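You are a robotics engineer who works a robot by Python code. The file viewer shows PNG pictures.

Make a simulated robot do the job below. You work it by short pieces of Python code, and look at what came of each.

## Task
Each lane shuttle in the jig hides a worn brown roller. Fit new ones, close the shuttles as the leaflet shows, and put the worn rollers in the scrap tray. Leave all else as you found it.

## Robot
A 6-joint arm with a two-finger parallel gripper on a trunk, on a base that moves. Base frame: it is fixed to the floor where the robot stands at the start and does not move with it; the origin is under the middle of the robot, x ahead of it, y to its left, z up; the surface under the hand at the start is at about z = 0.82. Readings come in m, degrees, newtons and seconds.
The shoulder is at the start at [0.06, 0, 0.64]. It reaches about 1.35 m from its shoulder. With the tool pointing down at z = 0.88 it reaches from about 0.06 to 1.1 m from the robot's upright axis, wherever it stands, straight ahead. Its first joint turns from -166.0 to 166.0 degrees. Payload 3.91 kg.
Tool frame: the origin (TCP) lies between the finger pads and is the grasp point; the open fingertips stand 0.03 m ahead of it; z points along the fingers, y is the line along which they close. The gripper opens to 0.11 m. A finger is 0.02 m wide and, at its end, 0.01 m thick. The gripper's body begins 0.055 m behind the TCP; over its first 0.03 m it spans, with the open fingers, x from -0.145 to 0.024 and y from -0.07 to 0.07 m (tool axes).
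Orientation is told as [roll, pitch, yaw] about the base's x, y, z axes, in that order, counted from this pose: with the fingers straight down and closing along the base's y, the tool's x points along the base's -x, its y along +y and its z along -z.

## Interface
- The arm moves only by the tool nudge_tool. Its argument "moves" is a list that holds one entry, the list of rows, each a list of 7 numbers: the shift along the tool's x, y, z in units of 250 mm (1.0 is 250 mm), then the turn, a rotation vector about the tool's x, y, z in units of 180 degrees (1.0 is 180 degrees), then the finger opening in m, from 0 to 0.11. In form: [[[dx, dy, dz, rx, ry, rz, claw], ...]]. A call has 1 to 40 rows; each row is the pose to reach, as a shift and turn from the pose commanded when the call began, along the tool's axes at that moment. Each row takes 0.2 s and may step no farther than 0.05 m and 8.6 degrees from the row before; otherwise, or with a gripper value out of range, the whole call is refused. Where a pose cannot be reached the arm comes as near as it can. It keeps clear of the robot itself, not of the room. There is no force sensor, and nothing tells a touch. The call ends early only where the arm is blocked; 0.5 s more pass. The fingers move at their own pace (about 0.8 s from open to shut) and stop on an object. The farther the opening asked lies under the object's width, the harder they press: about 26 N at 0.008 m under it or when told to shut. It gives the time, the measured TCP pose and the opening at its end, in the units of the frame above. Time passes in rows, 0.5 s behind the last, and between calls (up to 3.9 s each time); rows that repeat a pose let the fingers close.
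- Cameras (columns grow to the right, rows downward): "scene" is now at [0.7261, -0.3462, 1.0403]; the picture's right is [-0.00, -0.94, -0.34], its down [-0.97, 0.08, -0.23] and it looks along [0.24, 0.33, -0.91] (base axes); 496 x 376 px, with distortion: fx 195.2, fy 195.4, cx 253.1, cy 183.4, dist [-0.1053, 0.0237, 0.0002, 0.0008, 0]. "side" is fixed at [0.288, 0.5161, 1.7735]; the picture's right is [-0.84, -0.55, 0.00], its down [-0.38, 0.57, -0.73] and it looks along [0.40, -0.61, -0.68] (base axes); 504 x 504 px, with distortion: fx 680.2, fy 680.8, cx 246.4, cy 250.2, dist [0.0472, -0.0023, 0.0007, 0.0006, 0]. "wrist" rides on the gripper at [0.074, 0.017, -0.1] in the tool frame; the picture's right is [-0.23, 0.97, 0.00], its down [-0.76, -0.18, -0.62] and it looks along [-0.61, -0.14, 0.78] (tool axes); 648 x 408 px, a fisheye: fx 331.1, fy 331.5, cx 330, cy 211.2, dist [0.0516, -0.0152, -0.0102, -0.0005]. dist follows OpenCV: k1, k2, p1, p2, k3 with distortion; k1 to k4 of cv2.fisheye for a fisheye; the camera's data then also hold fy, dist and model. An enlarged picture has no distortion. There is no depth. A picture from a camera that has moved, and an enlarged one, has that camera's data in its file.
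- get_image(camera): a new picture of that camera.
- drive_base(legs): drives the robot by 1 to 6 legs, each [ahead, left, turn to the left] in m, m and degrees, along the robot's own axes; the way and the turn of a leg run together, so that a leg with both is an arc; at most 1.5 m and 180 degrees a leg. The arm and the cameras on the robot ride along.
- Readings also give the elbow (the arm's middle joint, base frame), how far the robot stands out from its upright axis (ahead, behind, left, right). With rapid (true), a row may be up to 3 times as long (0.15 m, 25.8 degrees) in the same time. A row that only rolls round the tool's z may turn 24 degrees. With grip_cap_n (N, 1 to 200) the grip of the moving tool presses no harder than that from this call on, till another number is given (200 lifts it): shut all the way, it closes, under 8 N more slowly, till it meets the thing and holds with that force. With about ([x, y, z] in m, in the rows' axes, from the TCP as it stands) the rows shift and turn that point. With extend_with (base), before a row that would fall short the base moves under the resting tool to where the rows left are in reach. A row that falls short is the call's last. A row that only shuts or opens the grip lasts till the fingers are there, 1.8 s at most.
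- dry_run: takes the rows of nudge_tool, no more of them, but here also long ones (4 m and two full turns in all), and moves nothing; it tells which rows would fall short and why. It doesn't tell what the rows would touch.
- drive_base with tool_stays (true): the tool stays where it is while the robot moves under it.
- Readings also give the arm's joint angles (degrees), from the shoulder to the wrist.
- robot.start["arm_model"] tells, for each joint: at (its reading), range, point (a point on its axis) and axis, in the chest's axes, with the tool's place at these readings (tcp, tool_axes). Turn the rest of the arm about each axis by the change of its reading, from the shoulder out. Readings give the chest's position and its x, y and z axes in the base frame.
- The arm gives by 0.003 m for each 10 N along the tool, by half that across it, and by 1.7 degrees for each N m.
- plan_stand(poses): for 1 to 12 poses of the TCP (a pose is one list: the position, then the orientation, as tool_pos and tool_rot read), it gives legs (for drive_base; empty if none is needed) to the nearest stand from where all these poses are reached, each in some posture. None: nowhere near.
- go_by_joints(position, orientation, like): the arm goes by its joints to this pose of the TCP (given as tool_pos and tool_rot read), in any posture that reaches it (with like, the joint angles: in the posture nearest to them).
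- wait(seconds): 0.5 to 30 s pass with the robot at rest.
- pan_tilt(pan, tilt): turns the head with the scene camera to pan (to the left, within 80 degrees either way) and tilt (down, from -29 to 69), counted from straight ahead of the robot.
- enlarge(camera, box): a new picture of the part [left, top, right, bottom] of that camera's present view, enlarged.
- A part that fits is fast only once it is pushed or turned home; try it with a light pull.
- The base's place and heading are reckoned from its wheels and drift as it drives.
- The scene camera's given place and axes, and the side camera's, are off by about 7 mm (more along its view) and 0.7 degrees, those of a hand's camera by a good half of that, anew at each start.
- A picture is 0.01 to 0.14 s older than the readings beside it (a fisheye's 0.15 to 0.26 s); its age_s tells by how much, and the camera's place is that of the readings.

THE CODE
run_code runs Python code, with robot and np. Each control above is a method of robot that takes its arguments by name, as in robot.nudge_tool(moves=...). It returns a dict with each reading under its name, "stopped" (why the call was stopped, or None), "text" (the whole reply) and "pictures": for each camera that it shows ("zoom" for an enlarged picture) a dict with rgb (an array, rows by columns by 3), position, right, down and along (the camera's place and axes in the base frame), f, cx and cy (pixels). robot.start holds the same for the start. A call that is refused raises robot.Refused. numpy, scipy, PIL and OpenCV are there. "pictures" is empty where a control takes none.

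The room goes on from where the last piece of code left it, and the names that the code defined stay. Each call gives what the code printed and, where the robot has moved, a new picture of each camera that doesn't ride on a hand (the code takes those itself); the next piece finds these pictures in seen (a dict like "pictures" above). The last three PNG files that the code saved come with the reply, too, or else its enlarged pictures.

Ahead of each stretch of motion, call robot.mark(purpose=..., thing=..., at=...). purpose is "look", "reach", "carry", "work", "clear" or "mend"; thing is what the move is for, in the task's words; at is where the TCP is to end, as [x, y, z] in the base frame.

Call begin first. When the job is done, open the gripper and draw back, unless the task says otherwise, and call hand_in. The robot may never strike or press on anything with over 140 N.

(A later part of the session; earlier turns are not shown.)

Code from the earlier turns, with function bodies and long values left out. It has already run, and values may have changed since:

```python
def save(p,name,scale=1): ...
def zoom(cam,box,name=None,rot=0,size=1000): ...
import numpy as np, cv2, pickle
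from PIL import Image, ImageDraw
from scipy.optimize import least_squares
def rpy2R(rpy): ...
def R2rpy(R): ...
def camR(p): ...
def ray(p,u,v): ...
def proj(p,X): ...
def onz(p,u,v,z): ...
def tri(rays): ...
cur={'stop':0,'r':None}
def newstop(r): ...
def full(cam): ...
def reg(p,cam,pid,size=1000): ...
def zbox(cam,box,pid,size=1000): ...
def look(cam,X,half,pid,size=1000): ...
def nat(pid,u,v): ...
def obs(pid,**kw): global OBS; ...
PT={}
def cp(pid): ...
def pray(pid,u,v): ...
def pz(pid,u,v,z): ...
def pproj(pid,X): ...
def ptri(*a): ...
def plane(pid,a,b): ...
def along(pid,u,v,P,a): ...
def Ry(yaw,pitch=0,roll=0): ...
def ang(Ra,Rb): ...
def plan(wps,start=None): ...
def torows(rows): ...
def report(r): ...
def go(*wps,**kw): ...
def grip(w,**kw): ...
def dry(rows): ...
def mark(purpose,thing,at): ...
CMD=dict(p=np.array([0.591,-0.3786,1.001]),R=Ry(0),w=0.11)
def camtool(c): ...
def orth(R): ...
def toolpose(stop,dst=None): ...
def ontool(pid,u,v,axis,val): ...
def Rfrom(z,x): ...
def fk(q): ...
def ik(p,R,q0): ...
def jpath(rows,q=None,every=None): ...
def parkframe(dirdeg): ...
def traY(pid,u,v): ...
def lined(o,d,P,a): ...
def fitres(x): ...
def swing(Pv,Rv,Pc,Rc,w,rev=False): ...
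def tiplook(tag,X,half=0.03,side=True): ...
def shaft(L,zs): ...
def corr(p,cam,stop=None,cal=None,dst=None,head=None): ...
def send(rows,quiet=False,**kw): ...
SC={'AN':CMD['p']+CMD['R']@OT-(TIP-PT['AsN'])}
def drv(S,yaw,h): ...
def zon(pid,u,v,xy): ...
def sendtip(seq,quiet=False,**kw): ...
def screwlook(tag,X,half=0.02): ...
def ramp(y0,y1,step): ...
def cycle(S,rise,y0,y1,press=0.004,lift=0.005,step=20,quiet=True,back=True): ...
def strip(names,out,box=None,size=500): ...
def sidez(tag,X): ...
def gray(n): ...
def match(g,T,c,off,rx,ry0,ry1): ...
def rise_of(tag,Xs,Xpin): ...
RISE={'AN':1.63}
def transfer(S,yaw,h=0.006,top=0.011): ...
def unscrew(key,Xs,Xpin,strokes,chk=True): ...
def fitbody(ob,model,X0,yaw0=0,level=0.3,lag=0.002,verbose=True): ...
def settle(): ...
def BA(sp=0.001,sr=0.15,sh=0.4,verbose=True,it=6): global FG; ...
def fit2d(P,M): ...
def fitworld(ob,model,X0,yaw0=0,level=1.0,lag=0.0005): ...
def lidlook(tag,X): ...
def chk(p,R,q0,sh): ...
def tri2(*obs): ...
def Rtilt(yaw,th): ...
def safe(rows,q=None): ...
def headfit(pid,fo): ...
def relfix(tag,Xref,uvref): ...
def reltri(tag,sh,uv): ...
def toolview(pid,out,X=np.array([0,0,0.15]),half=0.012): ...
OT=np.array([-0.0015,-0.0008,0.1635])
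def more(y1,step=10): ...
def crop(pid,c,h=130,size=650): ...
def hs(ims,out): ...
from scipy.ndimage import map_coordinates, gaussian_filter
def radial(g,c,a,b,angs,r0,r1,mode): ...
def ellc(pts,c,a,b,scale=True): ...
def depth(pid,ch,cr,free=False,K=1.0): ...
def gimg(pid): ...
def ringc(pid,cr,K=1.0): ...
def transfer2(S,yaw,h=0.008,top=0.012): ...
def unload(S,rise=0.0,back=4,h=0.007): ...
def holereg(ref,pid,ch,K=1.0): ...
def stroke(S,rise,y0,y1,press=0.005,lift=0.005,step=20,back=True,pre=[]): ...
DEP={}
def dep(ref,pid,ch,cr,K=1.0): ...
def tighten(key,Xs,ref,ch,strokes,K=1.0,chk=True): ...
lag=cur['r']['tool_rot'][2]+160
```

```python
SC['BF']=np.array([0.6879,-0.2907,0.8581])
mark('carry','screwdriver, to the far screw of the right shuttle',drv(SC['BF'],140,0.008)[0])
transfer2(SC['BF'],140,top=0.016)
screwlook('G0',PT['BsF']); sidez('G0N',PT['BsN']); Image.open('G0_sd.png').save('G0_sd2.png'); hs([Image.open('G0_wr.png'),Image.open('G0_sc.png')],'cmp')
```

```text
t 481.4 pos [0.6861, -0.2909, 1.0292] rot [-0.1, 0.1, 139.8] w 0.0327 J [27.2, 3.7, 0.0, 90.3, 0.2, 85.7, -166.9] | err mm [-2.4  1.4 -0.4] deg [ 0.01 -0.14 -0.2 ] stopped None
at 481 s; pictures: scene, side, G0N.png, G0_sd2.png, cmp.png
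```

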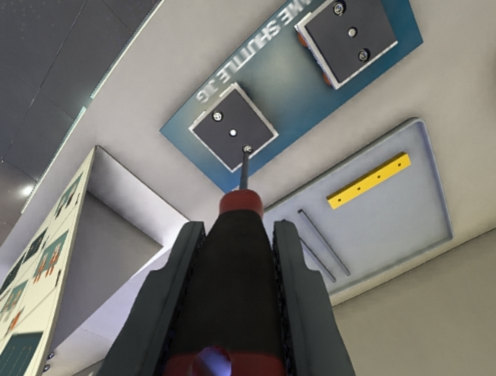

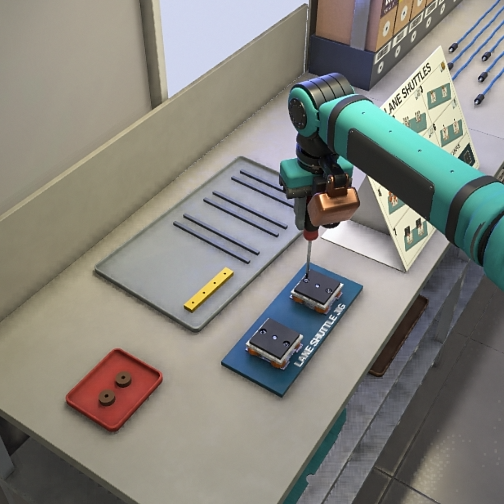

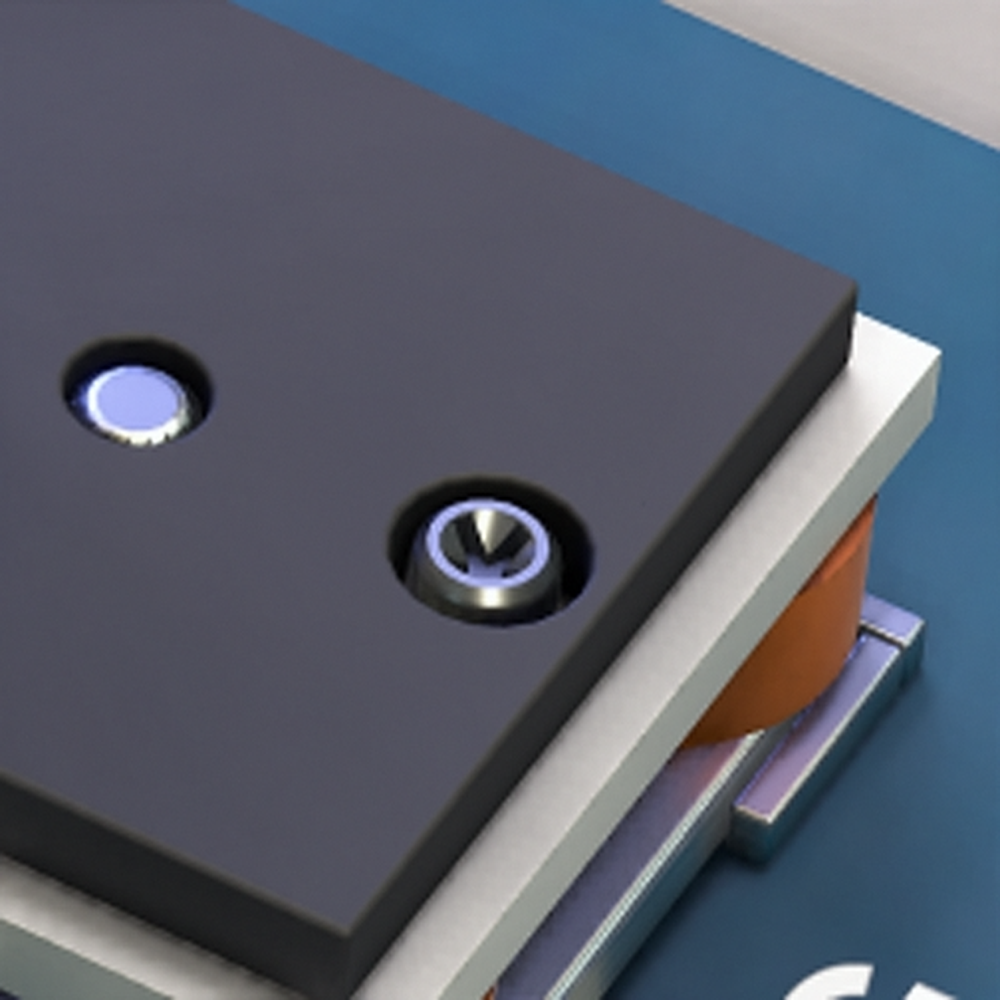

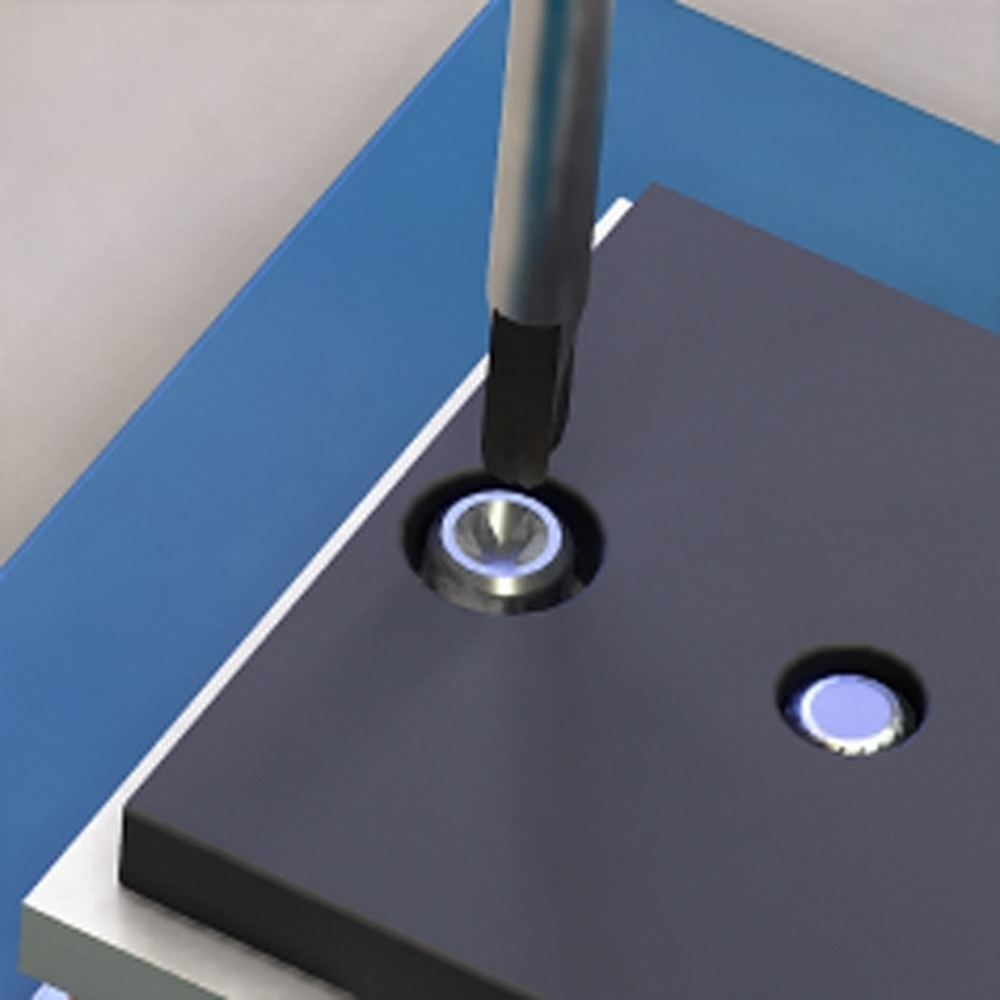

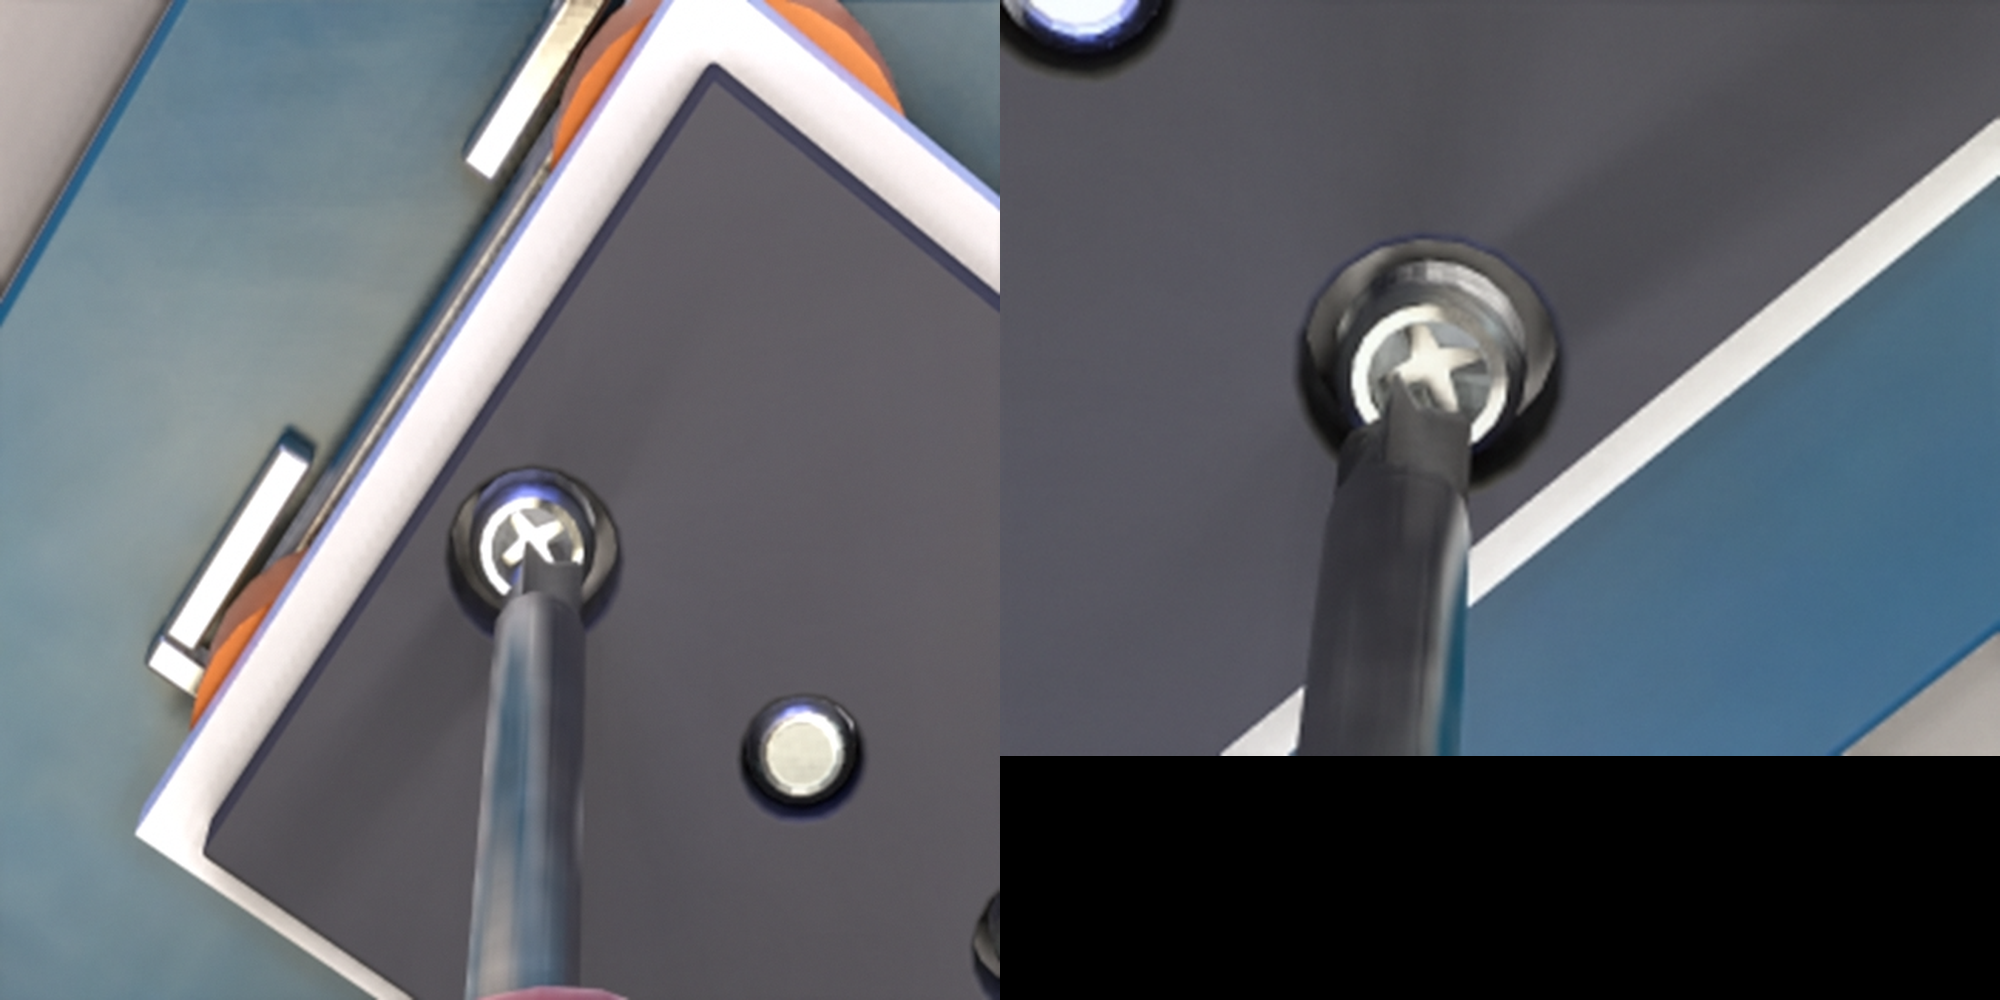

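```python
def holereg(ref,pid,ch,K=(1,1)):
    a=gimg(ref).astype(float); b=gimg(pid).astype(float); ys,xs=np.mgrid[0:a.shape[0],0:a.shape[1]]
    rr=np.hypot((xs-ch[0])/(110*K[0]),(ys-ch[1])/(85*K[1])); m=(rr>0.86)&(rr<1.13)&(np.abs(xs-ch[0])>78*K[0])
    X=xs[m]; Y=ys[m]; v=a[m]
    best=min(((np.abs(b[Y+dy,X+dx]-v).mean(),dx,dy) for dx in range(-24,25,2) for dy in range(-24,25,2)))
    def f(x): return map_coordinates(b,[Y+x[1],X+x[0]],order=1)*x[2]+x[3]-v
    s=least_squares(f,[best[1]+0.3,best[2]+0.3,1,0],loss='soft_l1',f_scale=4,x_scale=[1,1,0.01,1]); return s.x[:2]
def ringc(pid,cr,K=(1,1)):
    g=gaussian_filter(np.array(Image.open(pid+'.png').convert('RGB')).astype(float)[...,2],1.0); a,b=58*K[0],44*K[1]
    for it in range(3):
        P=radial(g,cr,a,b,np.r_[np.arange(-35,50,3),np.arange(135,215,3)],0.75,1.25,'ridge'); r,e2=ellc(P,cr,a,b); cr=r[:2]
    return cr
KB=(0.93,0.86)
SC['BF']=SC['BF']+[0.0008,0.0004,0]
DEP['BF']=[dep('G0_sd','G0_sd',(504,540),(501,533),KB)]; print(DEP['BF']); RISE['BF']=3.1
print(pproj('G0_sd',PT['BsF'])-pproj('G0_sd',PT['BsF']+[0,0,0.001]))
mark('work','far screw of the right shuttle',drv(SC['BF'],-150,-0.005)[0])
tighten('BF',PT['BsF'],'G0_sd',(504,540),[(140,-195)]+[(87,-195)]*4,K=KB); print(RISE)
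```

```text
[array([-2.9917, -5.8964])]
[-0.9979 11.5657]
t 486.9 pos [0.6875, -0.2885, 1.0295] rot [0.0, 0.4, 167.8] w 0.0327 J [26.9, 3.7, 0.0, 90.3, 0.1, 85.6, 165.2] | err mm [-2.5  2.9 -0.2] deg [-0.08 -0.39 -0.2 ] stopped None
BF ring [-3.6  2.6] sank mm 0.73
t 494.9 pos [0.6874, -0.2886, 1.0281] rot [0.1, 0.2, 167.8] w 0.0327 J [26.9, 3.7, 0.0, 90.4, 0.0, 85.5, 165.4] | err mm [-2.6  2.8 -0.9] deg [-0.14 -0.17 -0.2 ] stopped None
BF ring [-4.   9.7] sank mm 0.61
t 503.0 pos [0.6882, -0.2919, 1.028] rot [-0.3, -0.1, 168.0] w 0.0327 J [27.1, 4.0, 0.0, 90.1, 0.3, 86.0, 164.9] | err mm [-1.8 -0.5 -0.4] deg [ 0.31  0.04 -0.  ] stopped None
BF ring [-4.6 16.1] sank mm 0.56
t 510.7 pos [0.6878, -0.2916, 1.0275] rot [-0.2, 0.1, 167.8] w 0.0327 J [27.1, 3.9, 0.0, 90.2, 0.2, 85.7, 165.1] | err mm [-2.2 -0.2 -0.3] deg [ 0.17 -0.14 -0.2 ] stopped None
BF ring [-5.2 23.4] sank mm 0.63
t 518.6 pos [0.6876, -0.2907, 1.028] rot [-0.1, 0.2, 167.9] w 0.0327 J [27.0, 3.9, 0.0, 90.3, 0.1, 85.6, 165.1] | err mm [-2.4  0.7  0.8] deg [ 0.06 -0.22 -0.1 ] stopped None
BF ring [-5.4 29. ] sank mm 0.48
{'AN': np.float64(0.08935154210073537), 'AF': np.float64(0.1473941068623319), 'BF': np.float64(0.08603466322157682), 'BN': np.float64(2.4757305669005896)}
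at 519 s; pictures: scene, side, BF_5s.png, k.png, ks.png
```

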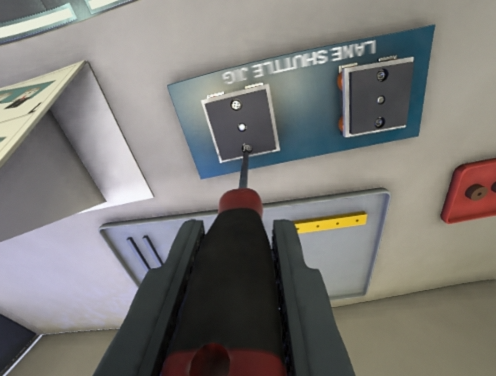

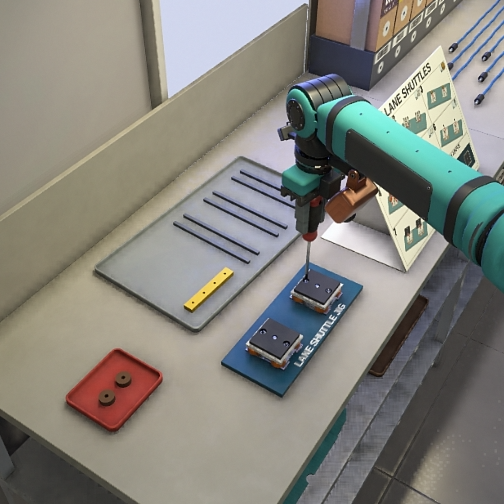

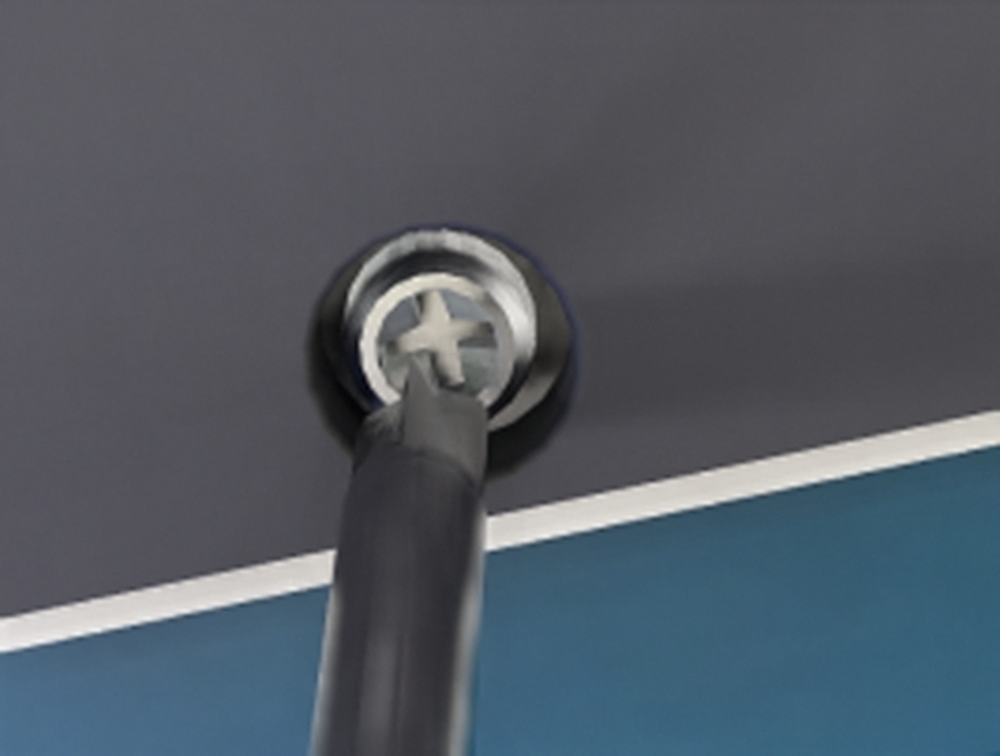

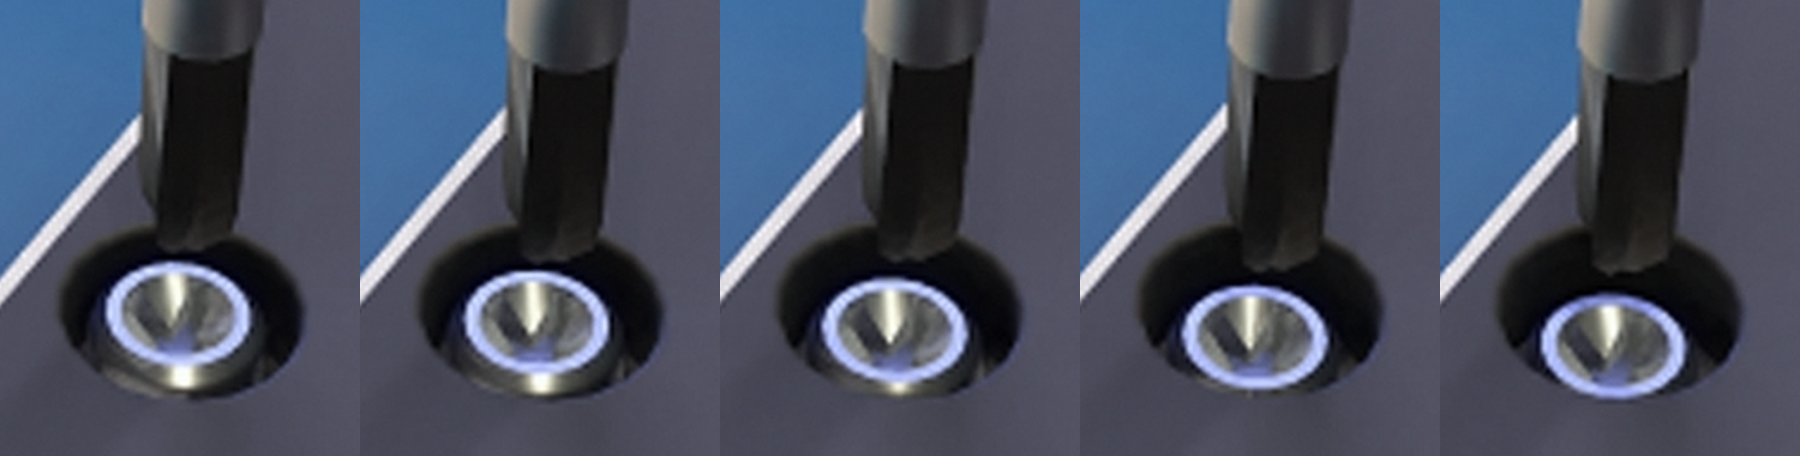

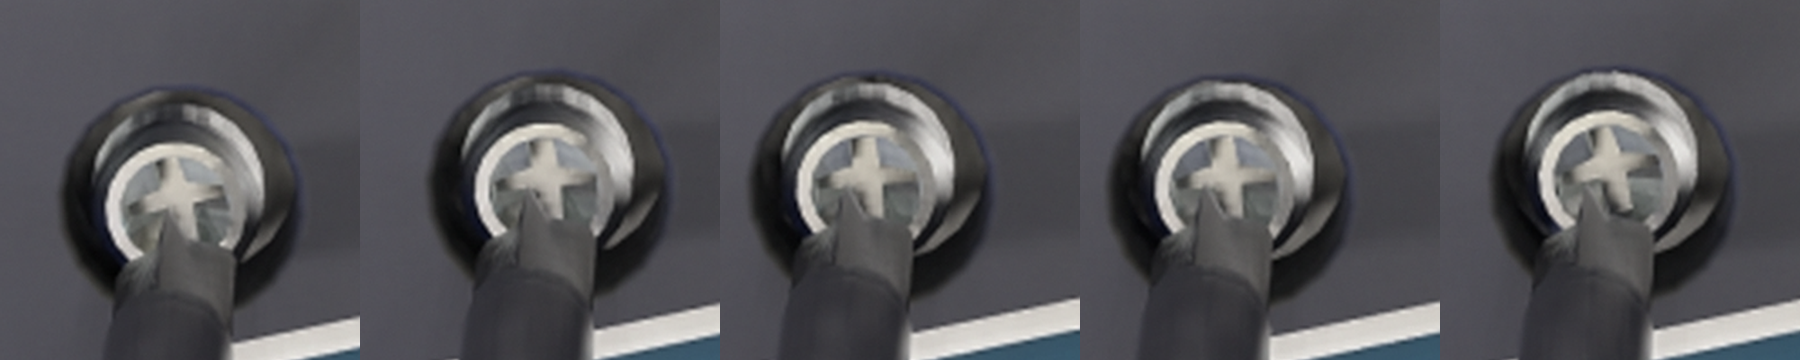

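```python
stroke(SC['BF'],0.0,-91,-175,step=12,back=False); lag=(cur['r']['tool_rot'][2]+175+180)%360-180
sendtip(unload(SC['BF'])); print('lag',round(lag,2))
sidez('BF_6',PT['BsF']); look('scene',PT['BsF'],0.02,'BF_6s'); d=dep('G0_sd','BF_6',(504,540),(498.5,569),KB); print(d)
assert abs(d[1]-29.5)<1.5
SC['BN']=SC['BF']+[-0.0478,0.0002,0]
mark('carry','screwdriver, to the near screw of the right shuttle',drv(SC['BN'],138,0.008)[0])
transfer2(SC['BN'],138)
screwlook('H0',PT['BsN']); Image.open('H0_sd.png').save('H0_sd2.png'); hs([Image.open('H0_wr.png'),Image.open('H0_sc.png')],'cmp'); strip(['BF_5s','BF_6s'],'ks',(250,150,650,550),size=500)
```

```text
t 523.1 pos [0.6875, -0.2883, 1.0183] rot [0.3, -0.1, -174.8] w 0.0327 J [26.7, 3.9, 0.0, 91.1, -0.2, 84.8, 148.1] | err mm [-2.8  2.7  1.7] deg [-0.31  0.07  0.2 ] stopped None
t 524.5 pos [0.6888, -0.289, 1.0295] rot [0.0, 0.2, -171.0] w 0.0327 J [26.9, 3.9, 0.0, 90.1, 0.1, 85.7, 144.1] | err mm [-1.5  1.9  0.9] deg [ 0.03 -0.2   0.  ] stopped None
lag 0.2
[-5.2548 29.5938]
t 528.5 pos [0.6392, -0.2892, 1.0294] rot [-0.1, 0.0, 137.5] w 0.0327 J [29.3, -0.3, 0.0, 94.6, 0.3, 85.4, -166.8] | err mm [-2.3  2.5 -0.2] deg [ 0.07 -0.07 -0.5 ] stopped None
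at 528 s; pictures: scene, side, H0_sd2.png, cmp.png, ks.png
```

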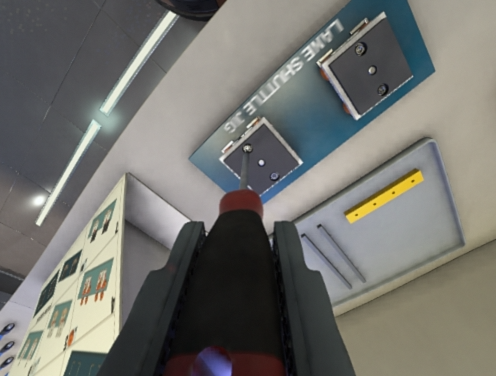

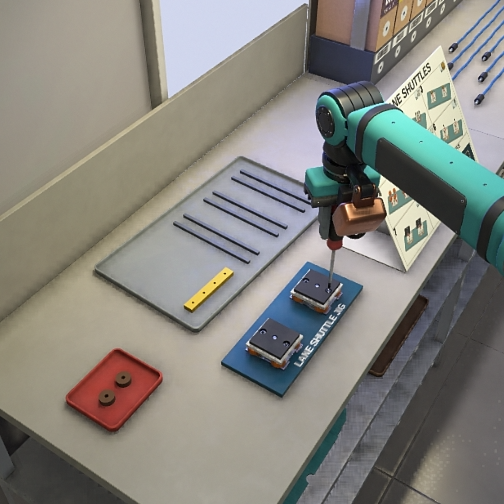

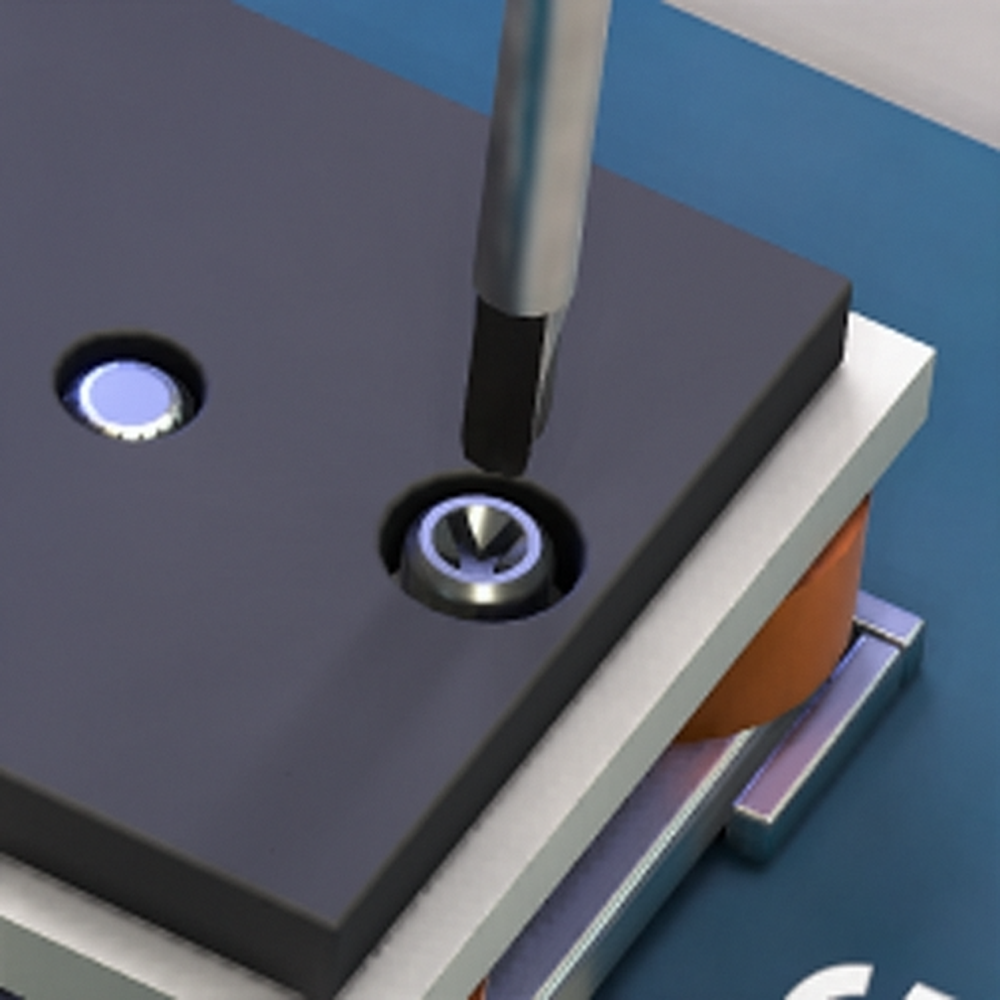

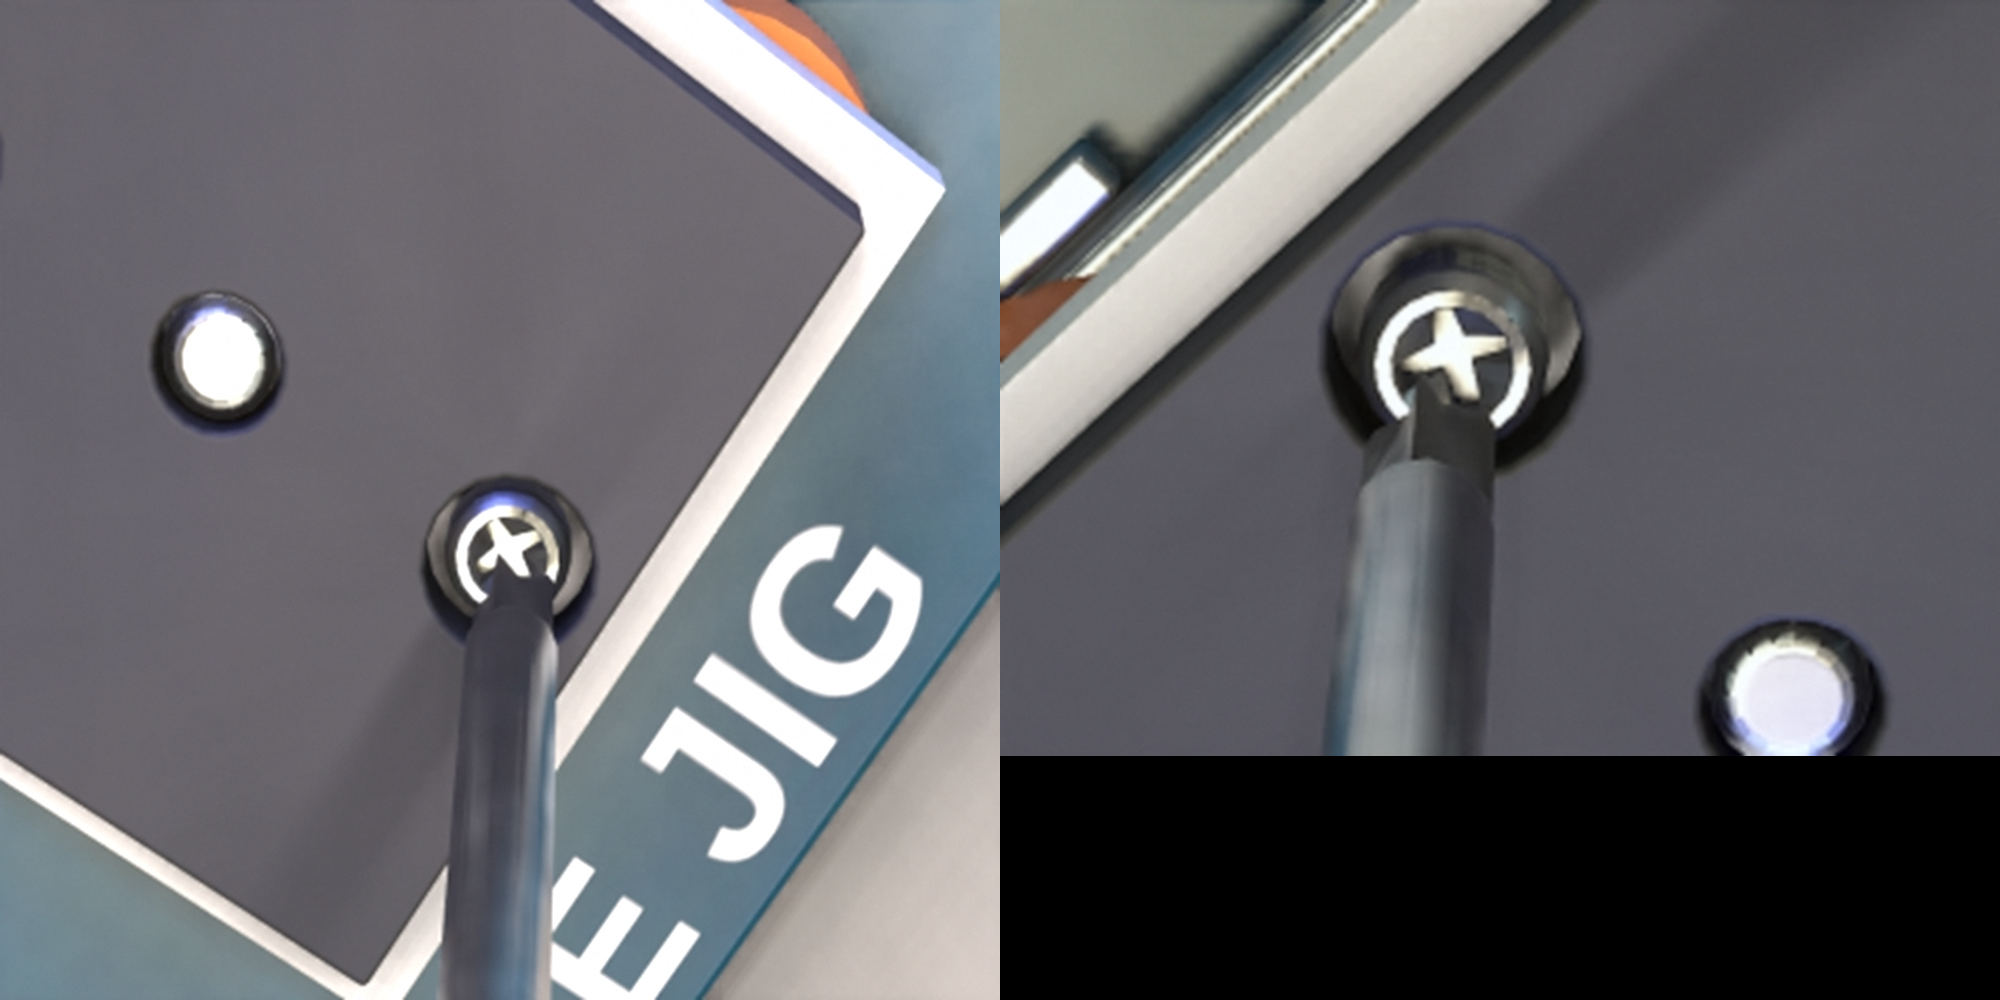

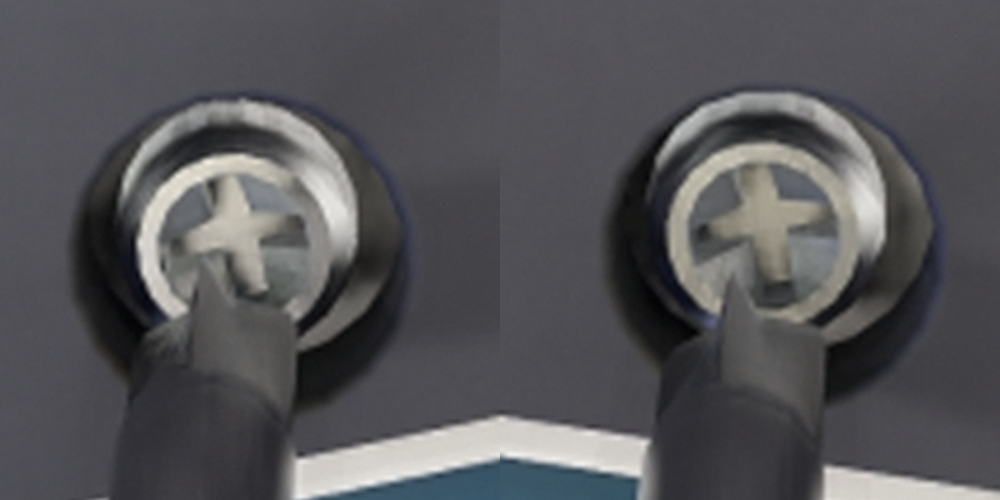

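```python
SC['BN']=SC['BN']+[0.0006,0.0003,0]
DEP['BN']=[dep('H0_sd','H0_sd',(483,545),(480,538),KB)]; print(DEP['BN']); RISE['BN']=3.1
mark('work','near screw of the right shuttle',drv(SC['BN'],-150,-0.005)[0])
tighten('BN',PT['BsN'],'H0_sd',(483,545),[(138,-197)]+[(85,-197)]*4,K=KB); print(RISE)
```

```text
[array([-3.035 , -4.4747])]
t 534.0 pos [0.6414, -0.2897, 1.0296] rot [-0.3, 0.1, 166.1] w 0.0327 J [29.2, -0.1, 0.0, 94.5, 0.4, 85.4, 164.8] | err mm [-1.4  1.2 -0.1] deg [ 0.27 -0.17  0.1 ] stopped None
BN ring [-3.6  4.3] sank mm 0.75
t 541.8 pos [0.641, -0.2878, 1.0284] rot [0.1, -0.1, 166.0] w 0.0327 J [28.9, -0.1, 0.0, 94.6, 0.0, 85.5, 165.2] | err mm [-1.8  3.1 -0.5] deg [-0.07  0.12  0.  ] stopped None
BN ring [-4.4 11. ] sank mm 0.58
t 549.5 pos [0.6413, -0.2873, 1.0269] rot [-0.1, 0.1, 165.6] w 0.0327 J [28.9, -0.2, 0.0, 94.8, 0.0, 85.2, 165.5] | err mm [-1.5  3.6 -1.5] deg [ 0.07 -0.12 -0.4 ] stopped None
BN ring [-5.3 17.8] sank mm 0.58
t 557.4 pos [0.64, -0.2887, 1.0259] rot [-0.3, 0.2, 166.1] w 0.0327 J [29.1, -0.2, 0.0, 94.9, 0.4, 85.1, 164.9] | err mm [-2.8  2.2 -1.9] deg [ 0.24 -0.27  0.1 ] stopped None
BN ring [-5.9 24.9] sank mm 0.62
t 566.2 pos [0.6416, -0.2872, 1.0269] rot [-0.1, 0.0, 165.7] w 0.0327 J [28.9, -0.1, 0.0, 94.7, 0.1, 85.3, 165.5] | err mm [-1.2  3.7 -0.3] deg [ 0.1  -0.02 -0.3 ] stopped None
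BN ring [-6.4 30.4] sank mm 0.47
{'AN': np.float64(0.08935154210073537), 'AF': np.float64(0.1473941068623319), 'BF': np.float64(0.08603466322157682), 'BN': np.float64(0.08607870369158088)}
at 566 s; pictures: scene, side, BN_5s.png, k.png, ks.png
```

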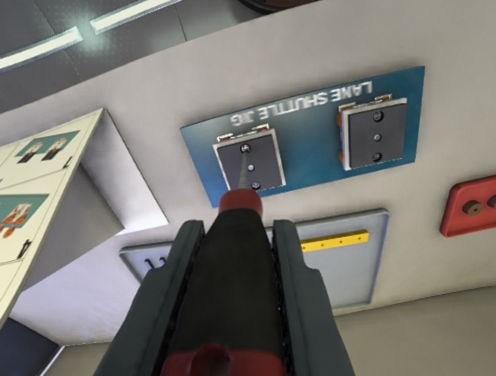

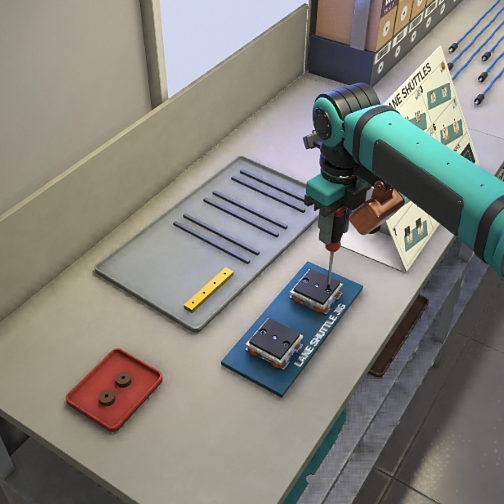

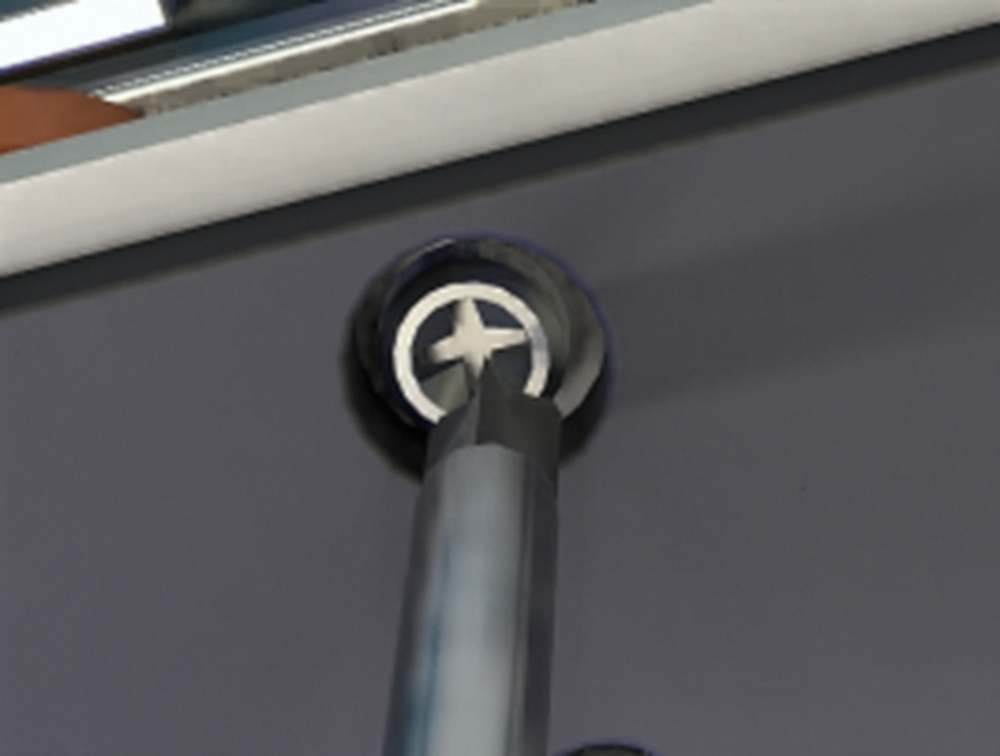

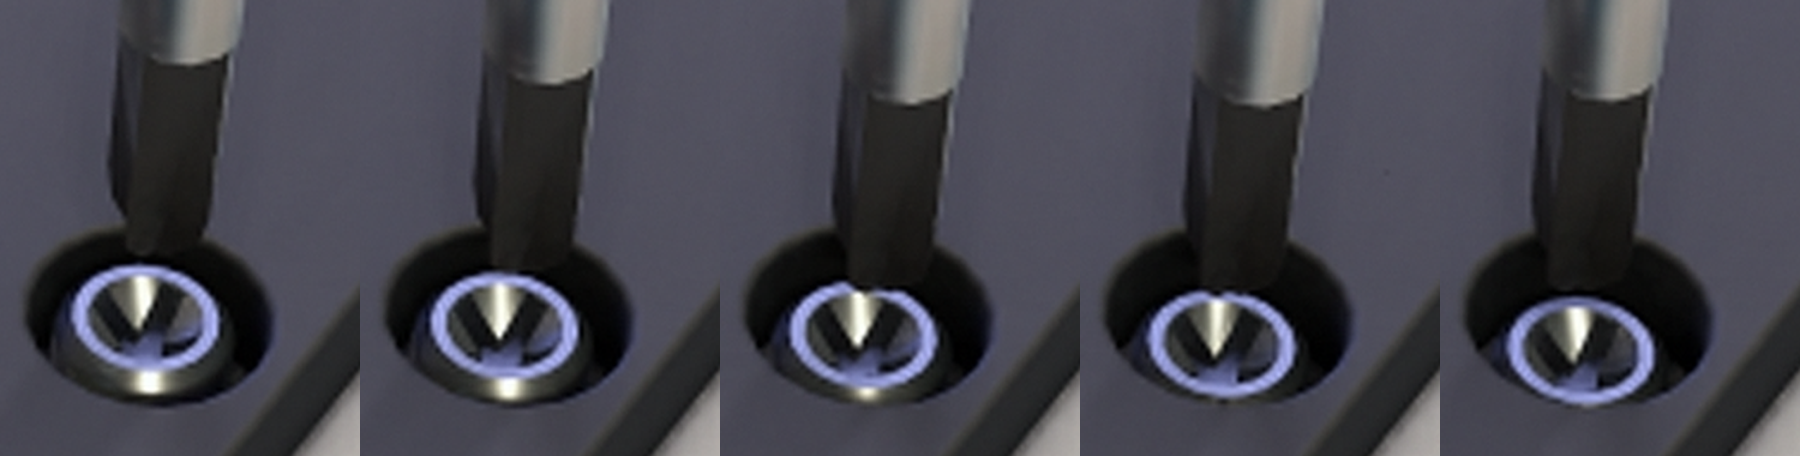

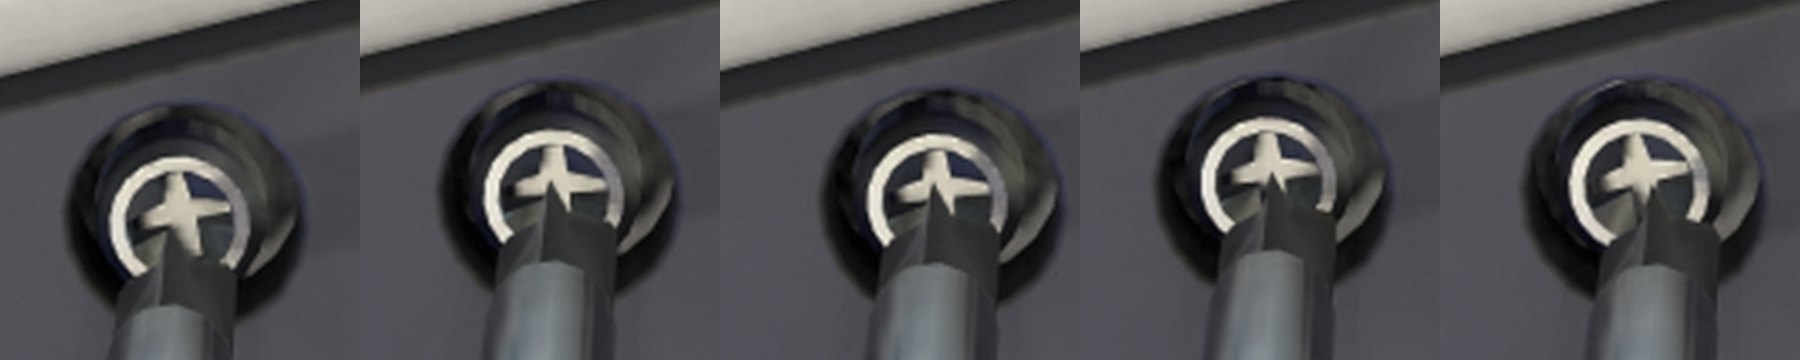

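```python
stroke(SC['BN'],0.0,-3,-105,step=12,back=False); lag=(cur['r']['tool_rot'][2]+105+180)%360-180
sendtip(unload(SC['BN'])); print('lag',round(lag,2))
sidez('BN_6',PT['BsN']); look('scene',PT['BsN'],0.02,'BN_6s'); d=dep('H0_sd','BN_6',(483,545),(476.5,576),KB); print(d)
sidez('BF_7',PT['BsF']); print(dep('G0_sd','BF_7',(504,540),(498.5,569),KB))
sidez('AF_7',PT['AsF']); print(dep('F0','AF_7',(508,512),(499,549),(1,1)))
sidez('AN_7',PT['AsN']); print(dep('t4_sd','AN_7',(498,542),(491,577),(1,1)))
look('side',[0.6642,-0.2885,0.852],0.06,'e_B4'); look('side',[0.6655,-0.139,0.852],0.06,'e_A4')
strip(['BN_5s','BN_6s'],'ks',(250,150,650,550),size=500)
```

```text
t 571.7 pos [0.6404, -0.2849, 1.0217] rot [0.2, 0.4, -104.6] w 0.0327 J [28.8, -0.1, 0.0, 95.4, 0.4, 84.6, 75.7] | err mm [-2.3  3.7  5.1] deg [ 0.34 -0.3   0.4 ] stopped None
t 573.0 pos [0.6414, -0.2853, 1.0284] rot [0.1, 0.1, -101.5] w 0.0327 J [28.7, -0.3, 0.0, 94.9, 0.2, 85.2, 72.6] | err mm [-1.2  3.2 -0.2] deg [ 0.08 -0.12 -0.5 ] stopped None
lag 0.4
[-6.6387 30.509 ]
[-5.9637 29.7836]
[-10.2013  37.6618]
[-7.9501 35.3836]
at 573 s; pictures: scene, side, e_B4.png, e_A4.png, ks.png
```

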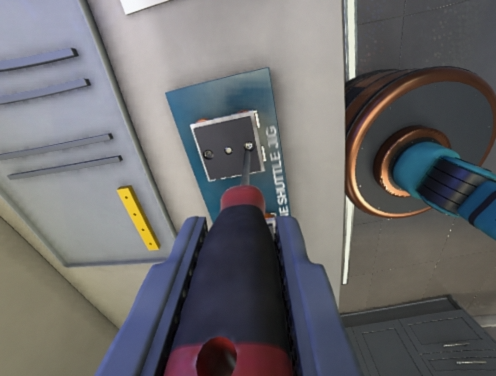

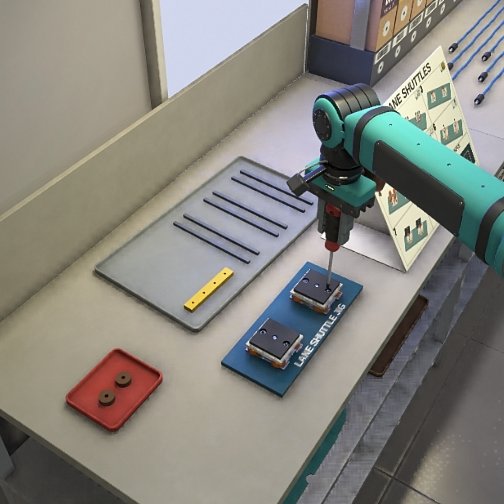

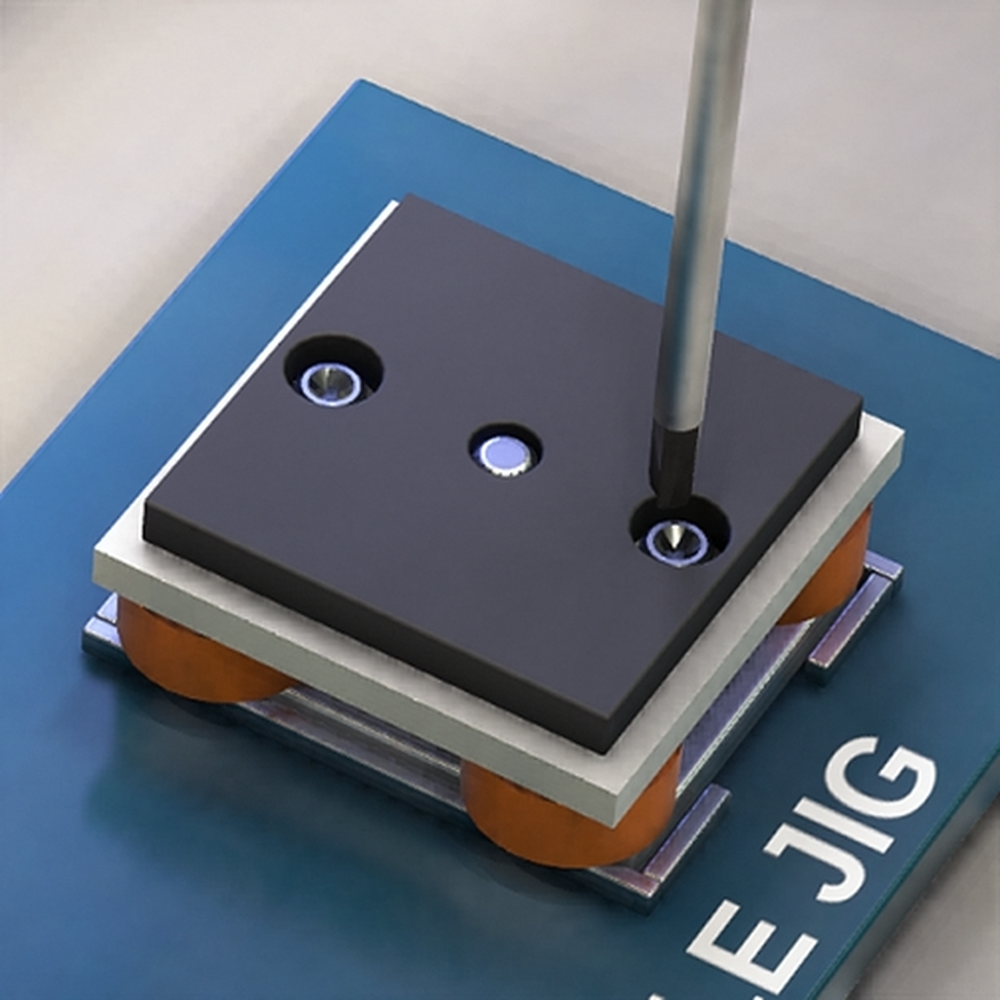

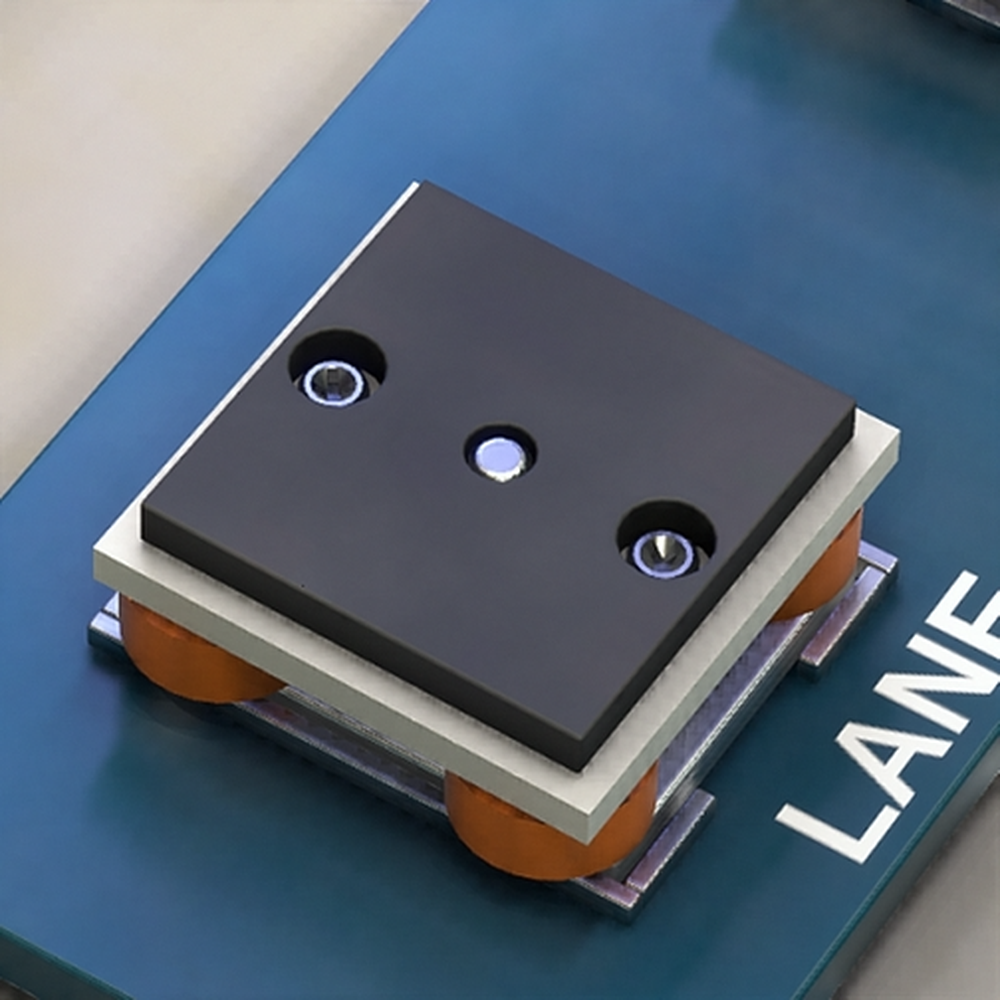

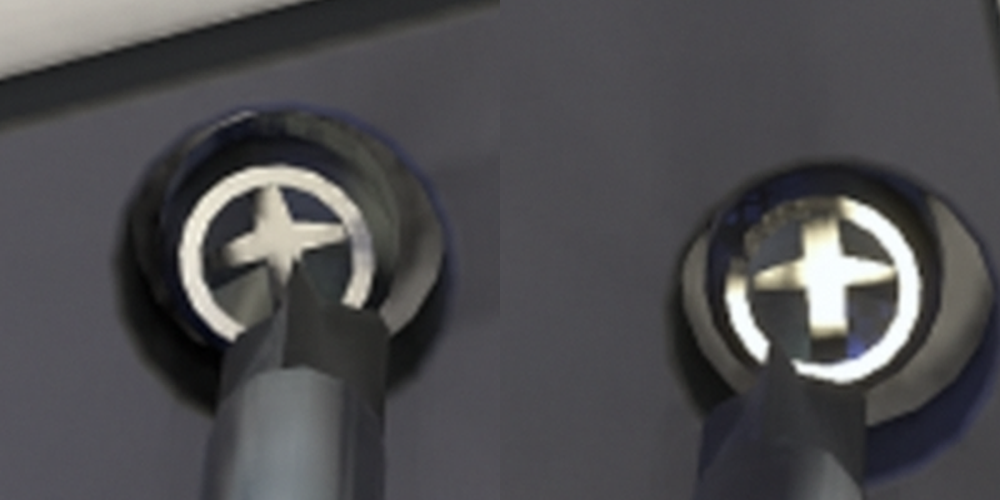

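```python
screwlook('H1',PT['BsN']); zbox('scene',[150,240,340,376],'h8'); strip(['h7','h8'],'cmp3',size=700)
hs([Image.open('H1_wr.png'),Image.open('H1_sc.png')],'cmp'); Image.open('H1_sd.png').save('H1_sd2.png')
```

```text
at 573 s; pictures: cmp3.png, cmp.png, H1_sd2.png
```

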